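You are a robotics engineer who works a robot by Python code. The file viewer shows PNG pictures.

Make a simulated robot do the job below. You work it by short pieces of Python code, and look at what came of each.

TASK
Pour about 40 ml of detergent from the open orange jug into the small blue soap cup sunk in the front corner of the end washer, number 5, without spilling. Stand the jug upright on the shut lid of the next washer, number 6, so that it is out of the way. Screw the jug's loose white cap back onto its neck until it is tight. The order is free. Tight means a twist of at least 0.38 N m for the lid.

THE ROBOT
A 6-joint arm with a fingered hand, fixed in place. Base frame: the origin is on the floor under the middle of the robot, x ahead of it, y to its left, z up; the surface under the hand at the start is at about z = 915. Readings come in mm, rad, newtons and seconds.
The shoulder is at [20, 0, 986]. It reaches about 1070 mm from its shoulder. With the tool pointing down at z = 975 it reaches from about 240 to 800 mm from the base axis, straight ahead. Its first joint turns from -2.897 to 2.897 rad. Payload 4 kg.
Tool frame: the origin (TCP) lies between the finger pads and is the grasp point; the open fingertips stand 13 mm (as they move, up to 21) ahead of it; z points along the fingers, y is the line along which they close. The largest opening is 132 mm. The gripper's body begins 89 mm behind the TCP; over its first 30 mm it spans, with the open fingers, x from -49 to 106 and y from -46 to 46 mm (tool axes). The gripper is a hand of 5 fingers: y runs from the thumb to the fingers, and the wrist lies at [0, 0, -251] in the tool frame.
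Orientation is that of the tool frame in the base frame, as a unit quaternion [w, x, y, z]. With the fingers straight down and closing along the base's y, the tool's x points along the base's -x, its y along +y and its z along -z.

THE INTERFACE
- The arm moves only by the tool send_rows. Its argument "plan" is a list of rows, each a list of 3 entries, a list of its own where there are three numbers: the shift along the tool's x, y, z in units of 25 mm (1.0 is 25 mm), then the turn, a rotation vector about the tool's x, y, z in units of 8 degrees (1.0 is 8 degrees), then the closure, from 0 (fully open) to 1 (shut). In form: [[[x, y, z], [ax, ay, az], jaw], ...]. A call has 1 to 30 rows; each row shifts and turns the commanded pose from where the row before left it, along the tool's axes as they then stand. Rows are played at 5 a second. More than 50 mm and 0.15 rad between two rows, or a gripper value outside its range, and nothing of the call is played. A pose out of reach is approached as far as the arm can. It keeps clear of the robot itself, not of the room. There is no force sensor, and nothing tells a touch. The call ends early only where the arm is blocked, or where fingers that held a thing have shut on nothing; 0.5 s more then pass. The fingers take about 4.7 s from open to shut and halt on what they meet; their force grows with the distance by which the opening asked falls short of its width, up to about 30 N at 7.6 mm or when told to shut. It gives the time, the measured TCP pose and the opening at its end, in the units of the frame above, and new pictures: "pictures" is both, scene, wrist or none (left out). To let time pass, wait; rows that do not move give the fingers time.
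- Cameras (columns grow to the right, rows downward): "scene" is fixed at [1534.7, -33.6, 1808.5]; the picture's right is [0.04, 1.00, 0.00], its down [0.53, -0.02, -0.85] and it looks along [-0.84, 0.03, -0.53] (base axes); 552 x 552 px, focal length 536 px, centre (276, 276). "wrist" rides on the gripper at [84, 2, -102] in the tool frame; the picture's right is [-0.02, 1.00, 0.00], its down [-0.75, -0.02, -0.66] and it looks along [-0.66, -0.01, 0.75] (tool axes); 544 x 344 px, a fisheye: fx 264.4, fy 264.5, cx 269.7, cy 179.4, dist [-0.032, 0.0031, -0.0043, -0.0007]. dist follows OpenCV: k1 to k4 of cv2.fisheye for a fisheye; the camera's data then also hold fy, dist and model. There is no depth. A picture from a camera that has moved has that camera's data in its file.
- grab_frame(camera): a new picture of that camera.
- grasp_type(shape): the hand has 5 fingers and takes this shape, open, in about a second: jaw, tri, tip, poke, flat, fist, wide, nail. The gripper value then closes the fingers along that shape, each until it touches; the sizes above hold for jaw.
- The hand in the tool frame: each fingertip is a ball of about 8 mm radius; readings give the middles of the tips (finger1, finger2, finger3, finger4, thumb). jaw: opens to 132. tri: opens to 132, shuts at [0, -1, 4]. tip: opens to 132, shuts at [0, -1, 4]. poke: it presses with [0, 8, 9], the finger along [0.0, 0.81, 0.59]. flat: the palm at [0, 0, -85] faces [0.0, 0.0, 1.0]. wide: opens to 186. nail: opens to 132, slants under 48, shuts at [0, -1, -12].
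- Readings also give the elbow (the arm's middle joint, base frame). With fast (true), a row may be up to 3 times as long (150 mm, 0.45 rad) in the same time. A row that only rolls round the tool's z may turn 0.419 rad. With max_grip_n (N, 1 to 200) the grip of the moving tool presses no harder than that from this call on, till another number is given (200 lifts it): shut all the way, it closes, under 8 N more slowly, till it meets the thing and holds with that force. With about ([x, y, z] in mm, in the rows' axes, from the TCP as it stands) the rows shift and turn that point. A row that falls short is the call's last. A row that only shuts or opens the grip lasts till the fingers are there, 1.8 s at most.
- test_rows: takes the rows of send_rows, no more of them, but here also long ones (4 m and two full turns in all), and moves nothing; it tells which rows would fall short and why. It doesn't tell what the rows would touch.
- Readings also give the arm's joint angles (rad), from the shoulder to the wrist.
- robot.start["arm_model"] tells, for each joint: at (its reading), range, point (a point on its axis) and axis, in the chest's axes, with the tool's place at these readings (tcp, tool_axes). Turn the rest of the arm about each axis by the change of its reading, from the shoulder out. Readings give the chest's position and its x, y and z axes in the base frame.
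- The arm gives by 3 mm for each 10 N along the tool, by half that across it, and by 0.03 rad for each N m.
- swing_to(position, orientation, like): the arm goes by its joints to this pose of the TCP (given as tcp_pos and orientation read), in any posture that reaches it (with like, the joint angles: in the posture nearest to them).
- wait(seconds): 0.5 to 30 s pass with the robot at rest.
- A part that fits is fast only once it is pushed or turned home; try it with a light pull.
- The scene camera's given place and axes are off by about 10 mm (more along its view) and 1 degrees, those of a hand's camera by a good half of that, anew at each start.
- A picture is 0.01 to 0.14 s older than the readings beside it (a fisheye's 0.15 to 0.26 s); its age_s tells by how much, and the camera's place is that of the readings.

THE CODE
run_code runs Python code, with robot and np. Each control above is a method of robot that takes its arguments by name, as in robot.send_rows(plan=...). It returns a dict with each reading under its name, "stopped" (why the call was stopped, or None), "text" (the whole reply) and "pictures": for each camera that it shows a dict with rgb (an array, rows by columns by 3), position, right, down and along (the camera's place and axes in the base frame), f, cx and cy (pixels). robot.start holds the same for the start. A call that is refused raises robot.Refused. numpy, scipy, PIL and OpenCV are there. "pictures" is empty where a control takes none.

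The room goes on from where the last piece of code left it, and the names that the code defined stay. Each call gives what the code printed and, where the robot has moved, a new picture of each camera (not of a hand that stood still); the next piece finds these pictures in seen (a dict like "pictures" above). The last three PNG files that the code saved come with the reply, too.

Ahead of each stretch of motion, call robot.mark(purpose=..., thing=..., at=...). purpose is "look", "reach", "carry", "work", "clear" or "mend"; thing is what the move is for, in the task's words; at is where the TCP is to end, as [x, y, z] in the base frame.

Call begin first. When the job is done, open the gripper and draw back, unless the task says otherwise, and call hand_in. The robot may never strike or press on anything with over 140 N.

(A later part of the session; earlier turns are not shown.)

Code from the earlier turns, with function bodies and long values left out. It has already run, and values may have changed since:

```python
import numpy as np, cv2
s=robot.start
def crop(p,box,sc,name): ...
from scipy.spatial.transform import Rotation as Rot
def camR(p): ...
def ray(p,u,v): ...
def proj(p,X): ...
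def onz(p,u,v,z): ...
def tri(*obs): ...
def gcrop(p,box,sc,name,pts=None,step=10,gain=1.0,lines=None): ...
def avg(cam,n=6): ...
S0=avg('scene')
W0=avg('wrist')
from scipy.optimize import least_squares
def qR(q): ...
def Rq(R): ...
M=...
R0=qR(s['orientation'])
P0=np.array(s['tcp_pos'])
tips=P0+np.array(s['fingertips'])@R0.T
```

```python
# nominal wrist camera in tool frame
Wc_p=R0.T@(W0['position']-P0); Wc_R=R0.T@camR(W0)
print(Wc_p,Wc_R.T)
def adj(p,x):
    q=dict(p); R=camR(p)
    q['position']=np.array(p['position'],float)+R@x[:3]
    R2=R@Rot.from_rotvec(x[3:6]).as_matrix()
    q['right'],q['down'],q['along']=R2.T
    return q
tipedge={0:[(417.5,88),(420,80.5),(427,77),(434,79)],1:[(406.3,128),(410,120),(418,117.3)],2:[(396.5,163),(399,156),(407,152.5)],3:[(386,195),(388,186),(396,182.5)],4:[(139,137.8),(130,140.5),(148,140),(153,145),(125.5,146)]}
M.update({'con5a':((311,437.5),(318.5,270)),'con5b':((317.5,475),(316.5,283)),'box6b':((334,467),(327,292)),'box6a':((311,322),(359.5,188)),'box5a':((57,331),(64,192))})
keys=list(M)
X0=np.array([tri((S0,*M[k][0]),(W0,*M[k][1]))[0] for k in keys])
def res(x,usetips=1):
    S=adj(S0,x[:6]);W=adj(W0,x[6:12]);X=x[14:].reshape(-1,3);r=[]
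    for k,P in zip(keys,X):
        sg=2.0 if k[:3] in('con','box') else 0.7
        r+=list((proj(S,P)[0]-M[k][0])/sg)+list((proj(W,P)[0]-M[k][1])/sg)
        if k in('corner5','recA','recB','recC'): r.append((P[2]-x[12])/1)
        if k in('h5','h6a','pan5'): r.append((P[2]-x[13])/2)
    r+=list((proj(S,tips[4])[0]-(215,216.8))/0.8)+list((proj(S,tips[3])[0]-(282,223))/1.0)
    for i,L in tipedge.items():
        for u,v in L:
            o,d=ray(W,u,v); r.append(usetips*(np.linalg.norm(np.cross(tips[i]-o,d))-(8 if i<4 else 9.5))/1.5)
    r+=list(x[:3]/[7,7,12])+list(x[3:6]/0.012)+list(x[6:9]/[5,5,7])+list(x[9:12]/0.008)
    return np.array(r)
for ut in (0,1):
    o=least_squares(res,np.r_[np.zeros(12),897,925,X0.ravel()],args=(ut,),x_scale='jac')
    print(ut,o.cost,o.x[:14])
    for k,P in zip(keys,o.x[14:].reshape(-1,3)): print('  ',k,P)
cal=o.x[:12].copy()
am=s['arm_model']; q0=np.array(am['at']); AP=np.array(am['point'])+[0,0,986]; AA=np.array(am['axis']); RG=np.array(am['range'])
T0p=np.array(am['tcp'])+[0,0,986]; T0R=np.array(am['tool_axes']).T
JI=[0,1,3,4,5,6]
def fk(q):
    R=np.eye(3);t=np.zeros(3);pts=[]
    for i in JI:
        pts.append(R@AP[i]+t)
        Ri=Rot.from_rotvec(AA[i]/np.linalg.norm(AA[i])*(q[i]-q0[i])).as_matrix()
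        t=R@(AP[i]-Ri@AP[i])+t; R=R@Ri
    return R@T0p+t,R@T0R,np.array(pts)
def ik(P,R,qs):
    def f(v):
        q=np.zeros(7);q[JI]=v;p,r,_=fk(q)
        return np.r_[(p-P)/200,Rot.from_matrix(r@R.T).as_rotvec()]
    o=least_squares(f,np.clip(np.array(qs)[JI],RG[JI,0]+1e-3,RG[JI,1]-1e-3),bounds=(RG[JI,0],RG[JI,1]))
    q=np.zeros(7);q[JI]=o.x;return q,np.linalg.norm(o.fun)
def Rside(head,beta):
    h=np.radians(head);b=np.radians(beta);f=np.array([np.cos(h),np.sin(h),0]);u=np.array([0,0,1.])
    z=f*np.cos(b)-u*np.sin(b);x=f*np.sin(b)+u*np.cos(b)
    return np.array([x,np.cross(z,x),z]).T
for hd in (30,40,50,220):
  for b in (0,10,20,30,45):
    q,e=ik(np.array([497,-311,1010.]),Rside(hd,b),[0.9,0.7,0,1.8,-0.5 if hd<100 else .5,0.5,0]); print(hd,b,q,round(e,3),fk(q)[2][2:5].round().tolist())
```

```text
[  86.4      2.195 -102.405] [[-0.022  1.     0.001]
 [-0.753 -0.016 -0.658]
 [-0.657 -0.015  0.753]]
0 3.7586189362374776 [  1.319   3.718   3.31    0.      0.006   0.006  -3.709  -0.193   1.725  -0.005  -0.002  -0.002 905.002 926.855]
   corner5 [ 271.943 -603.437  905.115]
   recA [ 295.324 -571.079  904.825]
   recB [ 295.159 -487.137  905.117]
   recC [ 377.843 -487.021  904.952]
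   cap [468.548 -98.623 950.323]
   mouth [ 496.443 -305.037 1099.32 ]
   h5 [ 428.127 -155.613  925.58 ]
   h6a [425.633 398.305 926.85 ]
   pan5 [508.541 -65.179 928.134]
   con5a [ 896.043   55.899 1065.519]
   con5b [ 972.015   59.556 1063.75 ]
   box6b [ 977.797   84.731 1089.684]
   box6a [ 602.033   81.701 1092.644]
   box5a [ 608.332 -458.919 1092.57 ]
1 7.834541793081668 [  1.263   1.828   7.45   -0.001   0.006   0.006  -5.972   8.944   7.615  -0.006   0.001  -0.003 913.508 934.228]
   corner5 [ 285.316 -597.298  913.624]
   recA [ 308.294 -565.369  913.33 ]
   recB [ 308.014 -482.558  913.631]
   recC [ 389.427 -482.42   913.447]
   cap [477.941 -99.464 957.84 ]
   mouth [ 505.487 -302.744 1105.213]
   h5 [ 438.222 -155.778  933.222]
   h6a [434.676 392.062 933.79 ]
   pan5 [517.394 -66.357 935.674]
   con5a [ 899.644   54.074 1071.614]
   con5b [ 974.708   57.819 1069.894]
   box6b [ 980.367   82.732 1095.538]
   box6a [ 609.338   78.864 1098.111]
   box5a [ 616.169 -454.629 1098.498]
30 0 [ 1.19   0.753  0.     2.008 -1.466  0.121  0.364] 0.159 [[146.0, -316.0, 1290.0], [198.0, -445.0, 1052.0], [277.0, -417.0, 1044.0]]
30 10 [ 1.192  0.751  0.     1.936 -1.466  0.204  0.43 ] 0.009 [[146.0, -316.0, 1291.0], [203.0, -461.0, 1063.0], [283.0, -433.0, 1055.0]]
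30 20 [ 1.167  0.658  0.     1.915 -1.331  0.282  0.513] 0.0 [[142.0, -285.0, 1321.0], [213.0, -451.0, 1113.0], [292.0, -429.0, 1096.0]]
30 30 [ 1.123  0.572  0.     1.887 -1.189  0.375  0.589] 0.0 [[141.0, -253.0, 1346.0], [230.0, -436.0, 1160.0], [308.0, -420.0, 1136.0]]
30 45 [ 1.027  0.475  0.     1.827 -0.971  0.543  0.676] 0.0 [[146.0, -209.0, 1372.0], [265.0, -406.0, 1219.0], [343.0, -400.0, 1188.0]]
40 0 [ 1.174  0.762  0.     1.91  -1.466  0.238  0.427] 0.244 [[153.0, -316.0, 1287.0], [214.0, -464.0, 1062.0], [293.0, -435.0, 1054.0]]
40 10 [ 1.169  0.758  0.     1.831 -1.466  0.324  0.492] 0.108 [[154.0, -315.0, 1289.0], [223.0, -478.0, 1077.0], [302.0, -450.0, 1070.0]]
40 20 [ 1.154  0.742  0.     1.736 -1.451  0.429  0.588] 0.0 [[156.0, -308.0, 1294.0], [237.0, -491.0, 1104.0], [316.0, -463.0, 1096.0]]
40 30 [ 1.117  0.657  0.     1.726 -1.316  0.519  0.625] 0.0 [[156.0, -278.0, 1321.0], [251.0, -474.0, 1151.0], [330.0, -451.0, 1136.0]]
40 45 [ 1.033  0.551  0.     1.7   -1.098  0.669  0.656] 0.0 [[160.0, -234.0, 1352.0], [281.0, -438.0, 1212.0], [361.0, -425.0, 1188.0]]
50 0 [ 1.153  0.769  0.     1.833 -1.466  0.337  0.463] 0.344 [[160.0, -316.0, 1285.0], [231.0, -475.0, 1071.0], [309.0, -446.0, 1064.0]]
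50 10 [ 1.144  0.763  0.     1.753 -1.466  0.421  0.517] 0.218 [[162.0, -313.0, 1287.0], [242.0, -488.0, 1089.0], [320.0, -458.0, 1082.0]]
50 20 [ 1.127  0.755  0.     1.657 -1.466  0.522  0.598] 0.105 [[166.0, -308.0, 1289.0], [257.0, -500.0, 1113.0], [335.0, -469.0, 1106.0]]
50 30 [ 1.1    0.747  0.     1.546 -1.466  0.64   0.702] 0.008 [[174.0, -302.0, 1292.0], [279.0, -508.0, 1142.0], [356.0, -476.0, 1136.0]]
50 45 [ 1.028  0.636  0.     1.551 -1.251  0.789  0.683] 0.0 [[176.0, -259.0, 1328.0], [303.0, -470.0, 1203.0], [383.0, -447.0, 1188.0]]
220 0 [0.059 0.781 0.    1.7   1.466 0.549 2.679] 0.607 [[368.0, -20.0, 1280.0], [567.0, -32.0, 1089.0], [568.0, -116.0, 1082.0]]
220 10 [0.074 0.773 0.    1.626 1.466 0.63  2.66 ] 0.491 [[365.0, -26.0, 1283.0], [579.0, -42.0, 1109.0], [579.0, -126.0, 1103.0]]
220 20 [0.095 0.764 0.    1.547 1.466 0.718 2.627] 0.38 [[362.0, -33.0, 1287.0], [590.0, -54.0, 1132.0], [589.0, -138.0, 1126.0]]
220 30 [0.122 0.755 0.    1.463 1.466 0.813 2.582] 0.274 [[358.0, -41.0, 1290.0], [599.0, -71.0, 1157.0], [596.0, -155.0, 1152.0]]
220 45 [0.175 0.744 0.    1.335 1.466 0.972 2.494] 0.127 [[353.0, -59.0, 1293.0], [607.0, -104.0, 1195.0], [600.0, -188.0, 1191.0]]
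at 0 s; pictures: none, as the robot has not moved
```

```python
def CS(p): return adj(p,cal[:6])
def CW(p): return adj(p,cal[6:12])
S=CS(S0);W=CW(W0)
def sup(a,b,n,N=120):
    t=np.linspace(0,2*np.pi,N+1); r=(np.abs(np.cos(t)/a)**n+np.abs(np.sin(t)/b)**n)**(-1/n)
    return np.c_[r*np.cos(t),r*np.sin(t)]
def ring(c,yaw,a,b,n,z,N=120):
    xy=sup(a,b,n,N)@np.array([[np.cos(yaw),np.sin(yaw)],[-np.sin(yaw),np.cos(yaw)]])+c
    return np.c_[xy,np.full(len(xy),z)]
def sd(uv,pts):
    h=cv2.convexHull(uv.astype(np.float32),returnPoints=False)[:,0]; A=uv[h];B=np.roll(A,-1,0);E=B-A;L=np.linalg.norm(E,axis=1);k=L>1e-6
    A=A[k];E=E[k]/L[k,None];Nn=np.c_[E[:,1],-E[:,0]]
    if np.mean(((A-A.mean(0))*Nn).sum(1))<0: Nn=-Nn
    return np.array([np.max(((np.array(p)-A)*Nn).sum(1)) for p in pts])
def px(box,sc,L): return [(box[0]+x/sc-.5,box[1]+y/sc-.5) for x,y in L]
sm=px((110,285),11,[(226,135),(250,103),(300,86),(350,97),(400,122),(415,145),(380,178),(330,191),(270,176)])
wm=px((70,60),9,[(120,690),(135,645),(165,632),(240,665),(305,710),(322,760),(310,810),(280,826),(200,785),(135,728)])
sb=px((110,285),11,[(170,410),(195,530),(215,650),(232,750),(270,805),(350,850),(440,878),(500,870),(570,828),(615,780),(608,690)])
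wb=px((70,60),9,[(260,335),(380,232),(490,140),(540,122),(610,140),(700,192),(775,245),(806,310),(790,370),(720,465),(610,620)])
sr=px((110,285),11,[(224,250),(240,288),(310,310),(370,301),(452,225),(438,190)])
wr=px((70,60),9,[(197,545),(225,518),(270,511),(330,533),(385,590),(410,660)])
def jr(x):
    c=x[:2];yaw=x[2];a,b,n,ma,mb,zt,rr,zr=x[3:]
    body=np.r_[ring(c,yaw,a,b,n,938),ring(c,yaw,a,b,n,1045)];mo=ring(c,yaw,ma,mb,n,zt);ri=np.r_[ring(c,0,rr,rr,2,zr-1),ring(c,0,rr,rr,2,zr+1)]
    return np.r_[sd(proj(S,body),sb),sd(proj(W,body),wb),sd(proj(S,mo),sm),sd(proj(W,mo),wm),sd(proj(S,ri),sr),sd(proj(W,ri),wr)]
o=least_squares(jr,[505,-303,0.7,50,30,3,21,16,1105,24,1080],diff_step=1e-5,x_scale='jac');J=o.x;print(J,np.degrees(J[2]),np.abs(o.fun).max(),o.fun.std())
def juglines(J):
    c=J[:2];yaw=J[2];a,b,n,ma,mb,zt,rr,zr=J[3:]
    return [ring(c,yaw,a,b,n,938),ring(c,yaw,a,b,n,1040),ring(c,yaw,ma,mb,n,zt),ring(c,0,rr,rr,2,zr)]
gcrop(S,(110,285,190,375),11,'a.png',lines=[proj(S,L) for L in juglines(J)])
gcrop(W,(70,60,175,165),9,'b.png',lines=[proj(W,L) for L in juglines(J)])
# handle in its plane
nrm=np.array([-np.sin(J[2]),np.cos(J[2]),0]);fw=np.array([np.cos(J[2]),np.sin(J[2]),0]);C=np.r_[J[:2],935]
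for p,L in((W,px((70,60),9,[(690,510),(760,630),(715,720),(520,740),(420,700)])),(S,px((110,285),11,[(410,285),(530,360),(595,480),(610,620),(530,625)]))):
    for u,v in L:
        o_,d=ray(p,u,v);X=o_+d*((C-o_)@nrm)/(d@nrm);print(round((X-C)@fw),round(X[2]-935))
# cup
sc_=px((45,300),12,[(205,315),(225,265),(290,220),(505,200),(552,260),(510,325),(420,372),(300,385),(230,360)])
wc_=px((20,5),9,[(188,335),(205,262),(280,202),(340,235),(372,330),(355,425),(290,482),(225,450)])
def cr(x):
    ri=ring(x[:2],0,x[3],x[3],2,x[2]); return np.r_[sd(proj(S,ri),sc_),sd(proj(W,ri),wc_)]
o=least_squares(cr,[350,-525,915,38],diff_step=1e-5);CUP=o.x;print('cup',CUP,o.fun.std())
print('box6 front',onz(W,340,104,914),onz(W,408,105,914), 'lid6',onz(W,425,55,935),onz(W,535,82,935),onz(S,415,409.5,936),onz(S,393.5,351,936), 'box5 foot',onz(S,79,380,914))
print('pole',onz(S,315,273,765),'box6 +y edge',onz(S,415,465,1097),onz(S,366,322,1097))
```

```text
[ 505.519 -302.753    0.894   42.816   30.13     3.337   20.182   14.189 1105.615   23.912 1080.376] 51.230949681091474 0.6861069974130216 0.26756525537113196
44 59
70 80
72 109
45 138
26 142
22 143
57 139
72 114
70 77
44 62
cup [ 348.631 -523.208  919.487   37.266] 0.13950357699636362
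box6 front [560.854  79.255 914.   ] [552.343 229.293 914.   ] lid6 [434.177 231.283 935.   ] [408.082 635.155 935.   ] [716.355 303.737 936.   ] [521.959 301.647 936.   ] box5 foot [ 566.219 -459.35   914.   ]
pole [-121.453  181.299  765.   ] box6 +y edge [ 983.669  210.461 1097.   ] [ 611.075  202.216 1097.   ]
at 0 s; pictures: a.png, b.png
```

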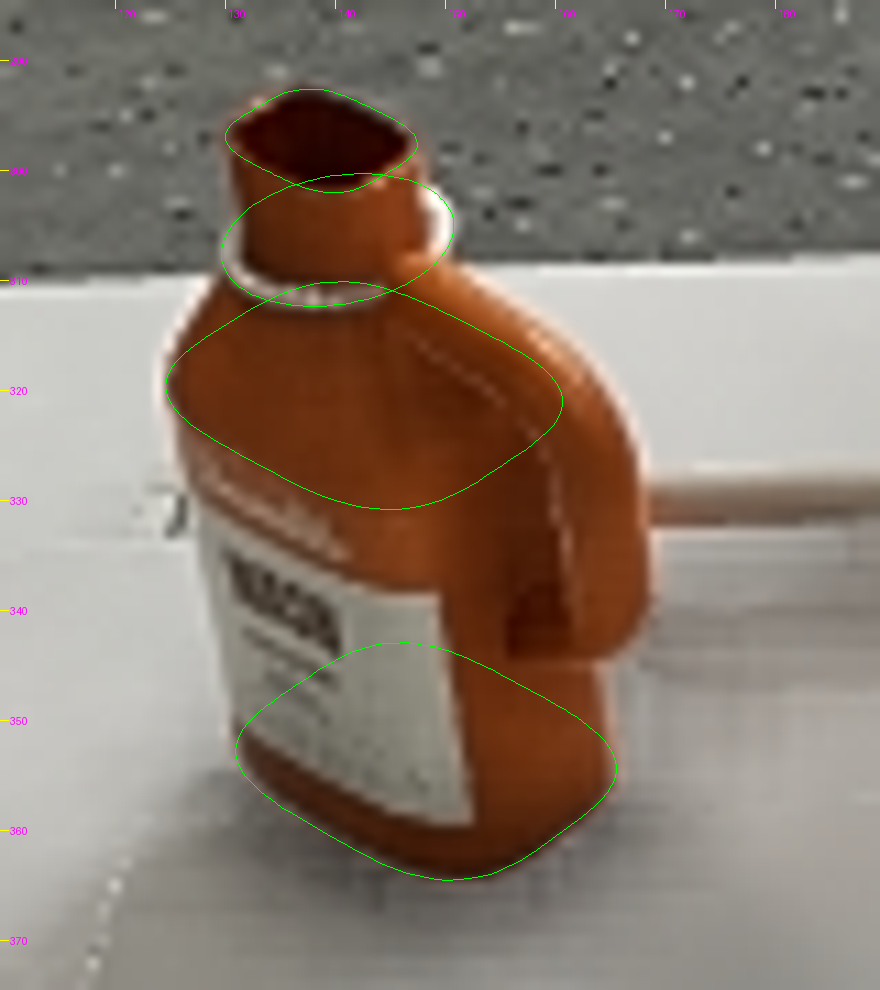

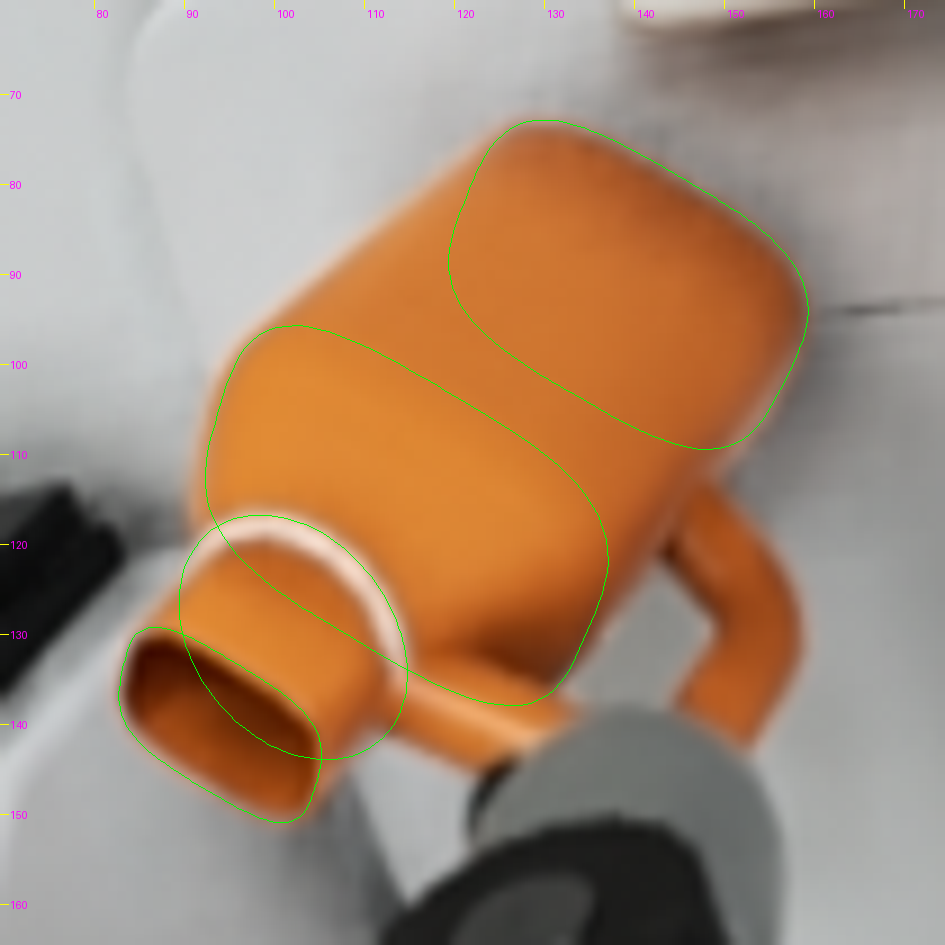

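```python
from scipy.interpolate import CubicSpline, PchipInterpolator
from scipy.spatial.transform import Slerp, RotationSpline
cmdP=np.array([423.2,-46.4,1268.5]);cmdR=np.diag([-1.,1,-1]);cmdJ=0.0;last=s
def sample(fn,vmax=42,wmax=0.135,ramp=3,nmin=2):
    ts=np.linspace(0,1,301);ps=[fn(t) for t in ts]
    c=np.r_[0,np.cumsum([max(np.linalg.norm(b[0]-a[0])/vmax,Rot.from_matrix(a[1].T@b[1]).magnitude()/wmax,1e-9) for a,b in zip(ps,ps[1:])])]
    n=nmin
    while True:
        w=np.minimum(1,np.minimum(np.arange(1,n+1),np.arange(n,0,-1))/ramp)
        if w.sum()>=c[-1]: break
        n+=1
    return [fn(t) for t in np.interp(np.cumsum(w)/w.sum()*c[-1],c,ts)]
def spline(wps,ts=None):
    wps=[(cmdP,cmdR)]+list(wps)
    if ts is None:
        ts=np.r_[0,np.cumsum([max(np.linalg.norm(np.array(b[0])-a[0])/42,Rot.from_matrix(a[1].T@b[1]).magnitude()/.135) for a,b in zip(wps,wps[1:])])];ts/=ts[-1]
    cs=PchipInterpolator(ts,np.array([w[0] for w in wps],float));rs=RotationSpline(ts,Rot.from_matrix([w[1] for w in wps]))
    return lambda t:(cs(t),rs(t).as_matrix())
def rows(poses,jaw=None,P=None,R=None):
    P=cmdP if P is None else P;R=cmdR if R is None else R;out=[]
    jaw=cmdJ if jaw is None else jaw
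    js=np.full(len(poses),jaw) if np.isscalar(jaw) else jaw
    for (p,r),j in zip(poses,js):
        out.append([(R.T@(p-P)/25).round(5).tolist(),(np.degrees(Rot.from_matrix(R.T@r).as_rotvec())/8).round(5).tolist(),float(j)]);P,R=p,r
    return out
def report(r):
    P=np.array(r['tcp_pos']);R=qR(r['orientation'])
    print('t',r['clock'],'stop',r['stopped'],'P',P,'dP',(P-cmdP).round(1),'dR(tool)',Rot.from_matrix(cmdR.T@R).as_rotvec(),'w',r['grip_width'],'q',r['joint angles'])
def go(poses,jaw=None,quiet=False,**kw):
    global cmdP,cmdR,cmdJ,last
    pl=rows(poses,jaw)
    for i in range(0,len(pl),30):
        last=robot.send_rows(plan=pl[i:i+30],**kw)
        k=min(i+30,len(pl))-1;cmdP,cmdR=np.array(poses[k][0]),np.array(poses[k][1]);cmdJ=pl[k][2]
        if last['stopped']: print(last['text']);break
    if not quiet: report(last)
    return last
def ikpath(poses,q=None,show=3):
    q=np.array(last['joint angles']) if q is None else q
    for i,(p,r) in enumerate(poses):
        q,e=ik(p,r,q)
        if i%show==0 or i==len(poses)-1 or e>1e-3: print(i,p.round(),q.round(2),round(e,3),'wristz',fk(q)[2][3:5,2].round())
    return q
hd=np.degrees(J[2])
A=C-75*fw;A[2]=1145
def f1(t):
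    P=(1-t)**3*cmdP+3*(1-t)**2*t*np.array([425,-170,1268])+3*(1-t)*t*t*np.array([440,-365,1260])+t**3*A
    return P,Rside(180+(hd-180)*t,90-35*t**2)
ps=sample(f1);print(len(ps));ikpath(ps)
print(robot.test_rows(plan=rows(ps))['text'])
G=C-8*fw+[0,0,80]
print(robot.test_rows(plan=rows(ps[1::2]+[ps[-1],(G,Rside(hd,35))]))['text'])
print(ik(G,Rside(hd,35),[1,.7,0,1.5,-1.3,.7,.7]))
```

```text
20
0 [ 423.  -54. 1268.] [ 0.13  0.04  0.    1.42 -0.    1.69 -1.66] 0.0 wristz [1510. 1520.]
3 [ 425. -116. 1267.] [ 0.28  0.08  0.    1.37  0.02  1.71 -1.47] 0.0 wristz [1508. 1518.]
6 [ 429. -190. 1261.] [ 0.42  0.18  0.    1.27  0.13  1.77 -1.34] 0.0 wristz [1501. 1512.]
9 [ 435. -258. 1248.] [ 0.55  0.31  0.    1.11  0.33  1.86 -1.28] 0.0 wristz [1485. 1496.]
12 [ 442. -313. 1225.] [ 0.65  0.46  0.    0.96  0.6   1.97 -1.27] 0.0 wristz [1456. 1466.]
14 [ 447. -340. 1204.] [ 0.7   0.53  0.    0.92  0.85  2.01 -1.32] 0.018 wristz [1431. 1437.]
15 [ 450. -350. 1191.] [ 0.72  0.56  0.    0.92  1.01  2.01 -1.38] 0.045 wristz [1417. 1421.]
16 [ 453. -356. 1177.] [ 0.72  0.58  0.    0.93  1.19  2.01 -1.45] 0.077 wristz [1402. 1404.]
17 [ 456. -360. 1162.] [ 0.73  0.6   0.    0.95  1.36  2.01 -1.52] 0.12 wristz [1387. 1388.]
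18 [ 458. -361. 1151.] [ 0.73  0.61  0.    0.95  1.47  2.01 -1.56] 0.155 wristz [1377. 1377.]
19 [ 459. -361. 1145.] [ 0.73  0.62  0.    0.95  1.47  2.01 -1.52] 0.176 wristz [1373. 1373.]
would fall short: row 15, 16, 17, 18, 20 (row 15: joint 5 at its end (1 is at the shoulder); short by 6.0 mm and 0.052 rad; no clear posture reaches the last pose from here; it does with the tool turned by [-0.14, -0.175, -0.157] rad about the base axes)
fingertips at the last pose, as now bent (base frame): [[536.0, -383.0, 1161.0], [524.0, -398.0, 1148.0], [512.0, -413.0, 1134.0], [500.0, -428.0, 1121.0], [400.0, -313.0, 1143.0]]
would fall short: row 8, 9, 10, 11, 12 (row 8: joint 5 at its end (1 is at the shoulder); short by 16.0 mm and 0.14 rad; another posture of the arm reaches the last pose)
fingertips at the last pose, as now bent (base frame): [[573.0, -337.0, 1040.0], [565.0, -347.0, 1022.0], [556.0, -358.0, 1002.0], [548.0, -368.0, 983.0], [442.0, -260.0, 1013.0]]
(array([ 1.071,  0.722,  0.   ,  1.505, -1.438,  0.703,  0.74 ]), np.float64(2.4300209286547844e-10))
at 0 s; pictures: scene, wrist
```

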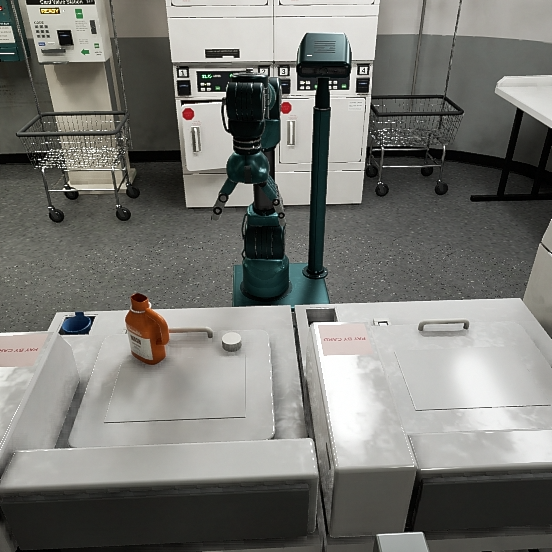

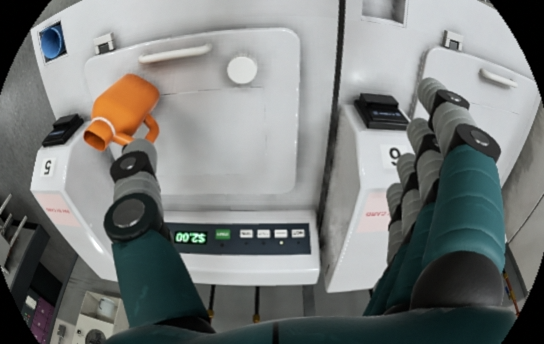

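```python
def jac(q):
    p,R,_=fk(q);Jm=[]
    for i in JI:
        d=np.array(q,float);d[i]+=1e-5;p2,R2,_=fk(d);Jm.append(np.r_[(p2-p)/300,Rot.from_matrix(R2@R.T).as_rotvec()]/1e-5)
    return np.array(Jm).T
def show(name,P,R,qs=[1,.7,0,1.5,-1.0,.7,.7]):
    q,e=ik(np.array(P,float),R,qs);print(name,np.round(P),q.round(2),round(e,3),'det',round(np.linalg.det(jac(q)),2));return q
print(np.linalg.det(jac(q0)))
for h,b in((51,35),(51,40),(46,35),(46,30)):
    for back in (0,50,100): show((h,b,back),G-back*Rside(h,b)[:,2],Rside(h,b))
for h,b in((0,55),(20,50),(30,45),(35,45),(40,45),(20,40)): show(('A',h,b),A,Rside(h,b))
for xy in((500,330),(560,350),(480,450),(560,280),(600,400)):
    show('cap',[*xy,1100],Rside(0,90),[-.5,.6,0,1,0,1.3,0])
    show('place',[*xy,1015],Rside(0,35),[-.5,.6,0,1.5,0,.5,0])
show('capick',[478,-99,955],Rside(0,90),[.2,.6,0,1,0,1.3,0])
show('capover',[480,100,1150],Rside(0,90),[.2,.6,0,1,0,1.3,0])
Wp=R0.T@(W['position']-P0);WR=R0.T@camR(W);print(Wp)
```

```text
0.2638399896074194
(51, 35, 0) [ 501. -309. 1015.] [ 1.07  0.72  0.    1.51 -1.43  0.7   0.74] 0.0 det -1.97
(51, 35, 50) [ 475. -341. 1044.] [ 1.14  0.68  0.    1.48 -1.47  0.73  0.77] 0.064 det -1.85
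(51, 35, 100) [ 449. -373. 1072.] [ 1.2   0.63  0.    1.47 -1.47  0.75  0.78] 0.151 det -1.77
(51, 40, 0) [ 501. -309. 1015.] [ 1.05  0.68  0.    1.52 -1.36  0.75  0.73] 0.0 det -1.9
(51, 40, 50) [ 476. -339. 1047.] [ 1.11  0.67  0.    1.43 -1.47  0.79  0.83] 0.029 det -1.67
(51, 40, 100) [ 452. -369. 1079.] [ 1.17  0.62  0.    1.42 -1.47  0.8   0.83] 0.118 det -1.6
(46, 35, 0) [ 501. -309. 1015.] [ 1.08  0.67  0.    1.61 -1.34  0.64  0.69] 0.0 det -2.14
(46, 35, 50) [ 472. -338. 1044.] [ 1.15  0.67  0.    1.51 -1.47  0.7   0.8 ] 0.003 det -1.91
(46, 35, 100) [ 444. -368. 1072.] [ 1.22  0.62  0.    1.5  -1.47  0.72  0.8 ] 0.088 det -1.83
(46, 30, 0) [ 501. -309. 1015.] [ 1.1   0.71  0.    1.61 -1.41  0.59  0.69] 0.0 det -2.2
(46, 30, 50) [ 470. -340. 1040.] [ 1.17  0.68  0.    1.56 -1.47  0.64  0.74] 0.04 det -2.06
(46, 30, 100) [ 440. -371. 1065.] [ 1.24  0.64  0.    1.56 -1.47  0.66  0.74] 0.123 det -1.98
('A', 0, 55) [ 459. -361. 1145.] [ 1.01  0.2   0.    1.7  -0.71  0.74  1.19] 0.0 det -1.78
('A', 20, 50) [ 459. -361. 1145.] [ 1.12  0.35  0.    1.55 -1.12  0.78  1.1 ] 0.0 det -1.68
('A', 30, 45) [ 459. -361. 1145.] [ 1.16  0.46  0.    1.43 -1.37  0.77  1.12] 0.0 det -1.59
('A', 35, 45) [ 459. -361. 1145.] [ 1.16  0.51  0.    1.35 -1.47  0.8   1.15] 0.009 det -1.44
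('A', 40, 45) [ 459. -361. 1145.] [ 1.15  0.51  0.    1.35 -1.47  0.81  1.09] 0.064 det -1.42
('A', 20, 40) [ 459. -361. 1145.] [ 1.19  0.37  0.    1.64 -1.21  0.61  1.04] 0.0 det -1.96
cap [ 500  330 1100] [-0.6   0.43  0.    1.35  0.    1.37  2.17] 0.0 det -0.65
place [ 500  330 1015] [-1.01  0.34  0.    2.15  0.77  0.    2.31] 0.0 det -2.06
cap [ 560  350 1100] [-0.69  0.69  0.    0.88  1.    1.57  1.26] 0.0 det 0.42
place [ 560  350 1015] [-0.92  0.43  0.    1.98  0.71  0.01  2.21] 0.0 det -2.47
cap [ 480  450 1100] [-0.88  0.69  0.    0.88  1.    1.57  1.46] 0.0 det 0.42
place [ 480  450 1015] [-1.18  0.5   0.    1.86  0.88  0.18  2.31] 0.0 det -2.64
cap [ 560  280 1100] [-0.48  0.49  0.    1.24  0.    1.41  2.05] 0.0 det -0.51
place [ 560  280 1015] [-0.81  0.34  0.    2.13  0.64 -0.09  2.18] 0.0 det -2.09
cap [ 600  400 1100] [-0.6   0.8   0.    0.68  0.    1.67  2.17] 0.0 det 0.2
place [ 600  400 1015] [-0.92  0.54  0.    1.77  0.71  0.09  2.14] 0.0 det -2.87
capick [478 -99 955] [0.21 0.3  0.   1.99 0.   0.86 1.36] 0.0 det -1.82
capover [ 480  100 1150] [-0.21  0.16  0.    1.6   0.    1.38  1.78] 0.0 det -0.53
[  74.791   -4.039 -102.551]
at 0 s; pictures: none, as the robot has not moved
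```

```python
def handpts(w=132):
    h=w/2+8;P=[]
    for x in(35,12,-12,-35):
        for t in np.linspace(0,1,5): P.append([x,h*(1-t)+38*t+10*np.sin(np.pi*t),5-90*t,9])
    for t in np.linspace(0,1,5): P.append([0,-(h+2)*(1-t)-36*t-8*np.sin(np.pi*t),3-88*t,11])
    for x in(-35,0,35):
        for y in(-31,0,31): P+= [[x,y,-102,16],[x,y,-125,16]]
    P+=[[65,0,-105,18],[90,0,-105,18],[0,0,-170,38],[0,0,-210,45],[0,0,-251,62]]
    return np.array(P,float)
def jugpts():
    P=[]
    for u,k in[(0,1),(20,1),(40,1),(60,1),(80,1),(105,1),(120,.88),(135,.62),(145,.5),(158,.48),(171,.48)]:
        P+=[[a,b,u] for a,b in sup(43*k,30.2*k,3.3,32)]
    for f,u in[(44,60),(58,68),(70,80),(72,95),(72,112),(60,133),(45,140),(26,143)]:
        P+=[[f+a,b,u+c] for a,b,c in 8.5*np.r_[np.eye(3),-np.eye(3)]]
    return np.array(P,float)
JP=jugpts();RJ0=Rot.from_euler('z',J[2]).as_matrix()
BOX={'deck':([285,-598,0],[1000,790,914]),'lid5':([408,-432,0],[840,0,936]),'lid6':([408,228,0],[840,680,936]),'box5':([520,-598,0],[985,-450,1100]),'box6':([520,76,0],[985,215,1100]),
'h5':([430,-285,0],[446,-148,968]),'h6':([427,385,0],[443,522,968]),'latch5':([375,-410,0],[410,-355,935]),'latch6':([375,255,0],[410,315,935]),'con':([870,-460,0],[985,790,1075])}
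def boxd(X,r=0):
    return min((float((np.linalg.norm(np.maximum(0,np.maximum(np.array(lo)-X,X-np.array(hi))),axis=1)-r).min().round()),k) for k,(lo,hi) in BOX.items())
def clear(P,R,w=132,jug=None):
    H=handpts(w);X=P+H[:,:3]@R.T;out=[boxd(X,H[:,3])]
    if jug is not None:
        Y=jug[0]+JP@jug[1].T;out.append(('jug',float((np.linalg.norm(X[:,None]-Y[None],axis=2)-H[:,3:4]).min().round())))
    return out
for h,b,L,z in((25,48,60,1150),(25,48,65,1175),(20,50,70,1175)):
    A=C-L*np.array([np.cos(np.radians(h)),np.sin(np.radians(h)),0]);A[2]=z
    qA=show('A',A,Rside(h,b))
    for t in np.linspace(0.4,1,13):
        p,r,_=fk(q0+(qA-q0)*t);print('  ',round(t,2),p.round(),clear(p,r,jug=(C,RJ0)))
```

```text
A [ 451. -328. 1150.] [ 1.12  0.32  0.    1.61 -1.19  0.77  1.07] 0.0 det -1.66
   0.4 [ 483. -186. 1198.] [(203.0, 'h5'), ('jug', 115.0)]
   0.45 [ 486. -201. 1190.] [(192.0, 'h5'), ('jug', 107.0)]
   0.5 [ 487. -216. 1182.] [(181.0, 'h5'), ('jug', 100.0)]
   0.55 [ 488. -230. 1175.] [(172.0, 'h5'), ('jug', 91.0)]
   0.6 [ 487. -243. 1169.] [(164.0, 'h5'), ('jug', 77.0)]
   0.65 [ 486. -256. 1163.] [(157.0, 'h5'), ('jug', 66.0)]
   0.7 [ 483. -268. 1158.] [(137.0, 'box5'), ('jug', 60.0)]
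   0.75 [ 480. -279. 1154.] [(116.0, 'box5'), ('jug', 55.0)]
   0.8 [ 476. -290. 1151.] [(97.0, 'box5'), ('jug', 52.0)]
   0.85 [ 471. -300. 1149.] [(81.0, 'box5'), ('jug', 54.0)]
   0.9 [ 465. -310. 1148.] [(70.0, 'box5'), ('jug', 57.0)]
   0.95 [ 459. -319. 1148.] [(65.0, 'box5'), ('jug', 65.0)]
   1.0 [ 451. -328. 1150.] [(68.0, 'box5'), ('jug', 74.0)]
A [ 447. -330. 1175.] [ 1.14  0.32  0.    1.53 -1.28  0.8   1.17] 0.0 det -1.52
   0.4 [ 485. -187. 1209.] [(213.0, 'h5'), ('jug', 120.0)]
   0.45 [ 488. -203. 1203.] [(204.0, 'h5'), ('jug', 112.0)]
   0.5 [ 490. -218. 1196.] [(195.0, 'h5'), ('jug', 104.0)]
   0.55 [ 490. -232. 1191.] [(187.0, 'h5'), ('jug', 98.0)]
   0.6 [ 489. -245. 1186.] [(180.0, 'h5'), ('jug', 94.0)]
   0.65 [ 488. -258. 1181.] [(166.0, 'box5'), ('jug', 86.0)]
   0.7 [ 485. -271. 1178.] [(145.0, 'box5'), ('jug', 80.0)]
   0.75 [ 481. -282. 1175.] [(125.0, 'box5'), ('jug', 75.0)]
   0.8 [ 476. -293. 1173.] [(107.0, 'box5'), ('jug', 72.0)]
   0.85 [ 470. -303. 1172.] [(92.0, 'box5'), ('jug', 73.0)]
   0.9 [ 464. -313. 1172.] [(82.0, 'box5'), ('jug', 77.0)]
   0.95 [ 456. -322. 1173.] [(78.0, 'box5'), ('jug', 82.0)]
   1.0 [ 447. -330. 1175.] [(81.0, 'box5'), ('jug', 90.0)]
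A [ 440. -327. 1175.] [ 1.13  0.26  0.    1.6  -1.16  0.8   1.15] 0.0 det -1.53
   0.4 [ 475. -185. 1210.] [(216.0, 'h5'), ('jug', 130.0)]
   0.45 [ 477. -201. 1204.] [(206.0, 'h5'), ('jug', 123.0)]
   0.5 [ 478. -215. 1198.] [(198.0, 'h5'), ('jug', 116.0)]
   0.55 [ 478. -229. 1192.] [(190.0, 'h5'), ('jug', 102.0)]
   0.6 [ 477. -243. 1187.] [(183.0, 'h5'), ('jug', 91.0)]
   0.65 [ 475. -255. 1183.] [(166.0, 'box5'), ('jug', 83.0)]
   0.7 [ 473. -267. 1179.] [(145.0, 'box5'), ('jug', 78.0)]
   0.75 [ 469. -279. 1176.] [(126.0, 'box5'), ('jug', 73.0)]
   0.8 [ 465. -289. 1174.] [(110.0, 'box5'), ('jug', 71.0)]
   0.85 [ 460. -300. 1173.] [(97.0, 'box5'), ('jug', 74.0)]
   0.9 [ 454. -309. 1173.] [(90.0, 'box5'), ('jug', 78.0)]
   0.95 [ 447. -318. 1173.] [(89.0, 'box5'), ('jug', 85.0)]
   1.0 [ 440. -327. 1175.] [(93.0, 'box5'), ('jug', 94.0)]
at 0 s; pictures: none, as the robot has not moved
```

```python
h,b,L,z=28,46,52,1140
A=C-L*np.array([np.cos(np.radians(h)),np.sin(np.radians(h)),0]);A[2]=z;RA=Rside(h,b)
qA=show('A',A,RA)
robot.mark(purpose='reach',thing='orange jug',at=G.round().tolist())
last=robot.swing_to(position=A.tolist(),orientation=Rq(RA),like=qA.tolist());cmdP,cmdR=A.copy(),RA.copy();report(last)
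def snap(n=4):
    return dict(S=avg('scene',n),W=avg('wrist',n),r=last)
V1=snap(8)
W1=CW(V1['W']);S1=CS(V1['S'])
gcrop(W1,(0,0,544,344),2.5,'a.png',lines=[proj(W1,L) for L in juglines(J)],step=20)
u,v=proj(W1,C+[0,0,170])[0].astype(int)
gcrop(W1,(u-50,v-50,u+50,v+50),9,'b.png',gain=1.5)
```

```text
A [ 460. -327. 1140.] [ 1.12  0.36  0.    1.6  -1.23  0.74  1.03] 0.0 det -1.73
t 4.4 stop None P [ 459.3 -327.3 1140.7] dP [-0.3 -0.1  0.7] dR(tool) [-0.003  0.004 -0.003] w 132.0 q [1.122, 0.36, 0.0, 1.599, -1.232, 0.74, 1.03]
scene noise 1.076850752791942
wrist noise 1.1648751445912124
at 4 s; pictures: scene, wrist, a.png, b.png
```

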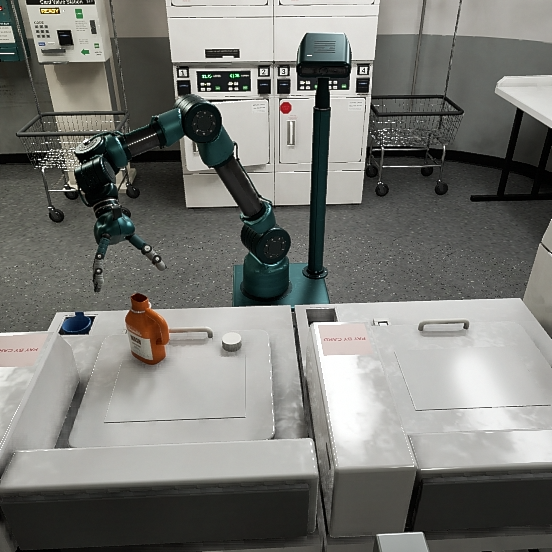

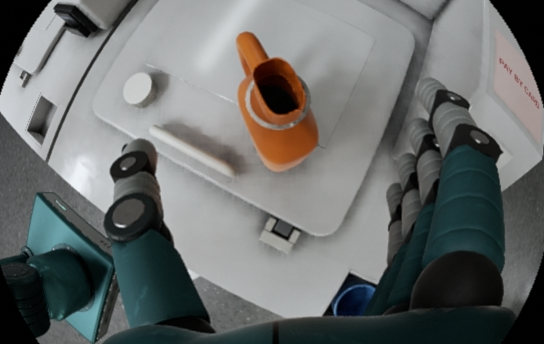

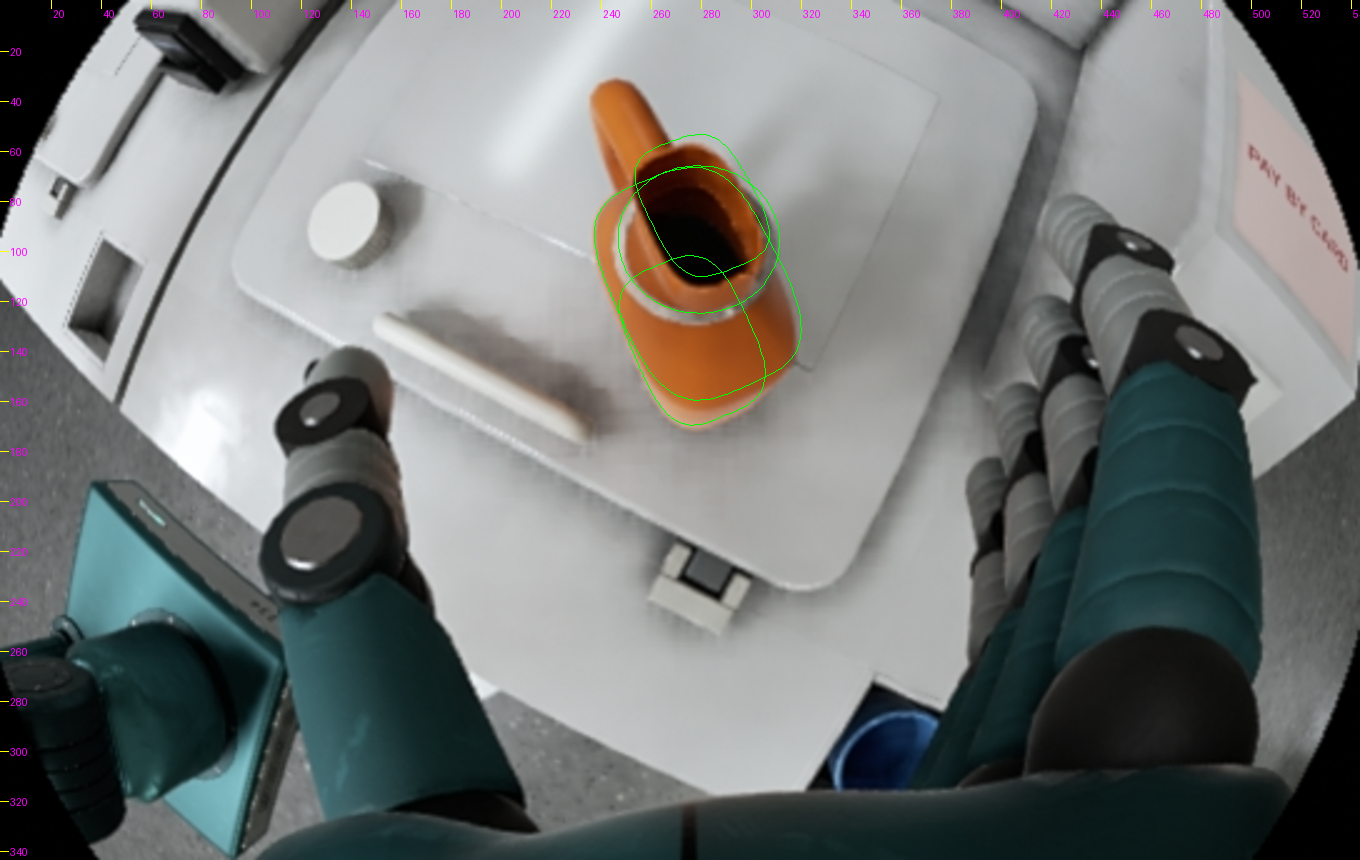

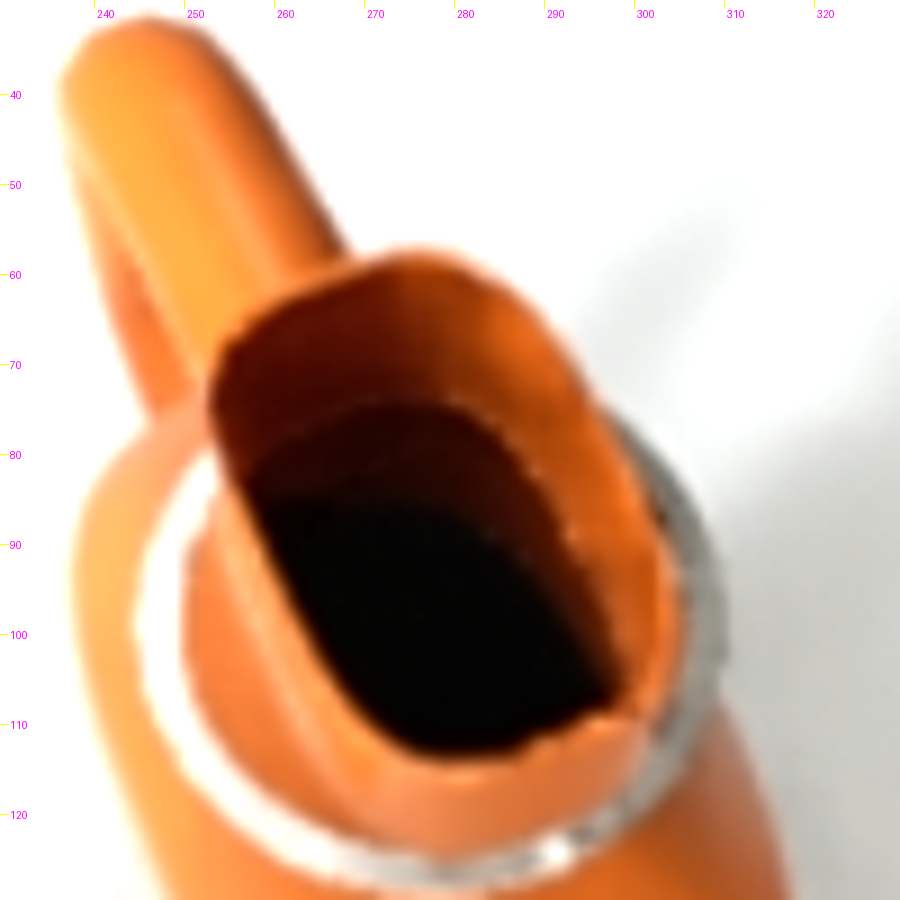

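```python
def gam(p,g=0.5):
    q=dict(p);q['rgb']=(255*(p['rgb']/255.)**g).astype(np.uint8);return q
gcrop(gam(W1,.4),(235,45,320,135),10,'a.png')
gcrop(gam(W1,.6),(250,205,390,325),8,'b.png')
gcrop(W1,(0,0,240,190),5,'c.png')
print(W1['rgb'][72:114:2,275])
```

```text
[[53 12  2]
 [44 10  4]
 [27  3  0]
 [27  4  2]
 [27  6  2]
 [22  4  0]
 [19  5  2]
 [10  4  3]
 [ 4  3  3]
 [ 3  3  3]
 [ 3  3  2]
 [ 3  3  2]
 [ 3  4  3]
 [ 3  3  2]
 [ 3  3  2]
 [ 3  3  2]
 [ 3  3  2]
 [ 3  2  2]
 [ 3  2  2]
 [ 4  0  0]
 [33  9  0]]
at 4 s; pictures: a.png, b.png, c.png
```

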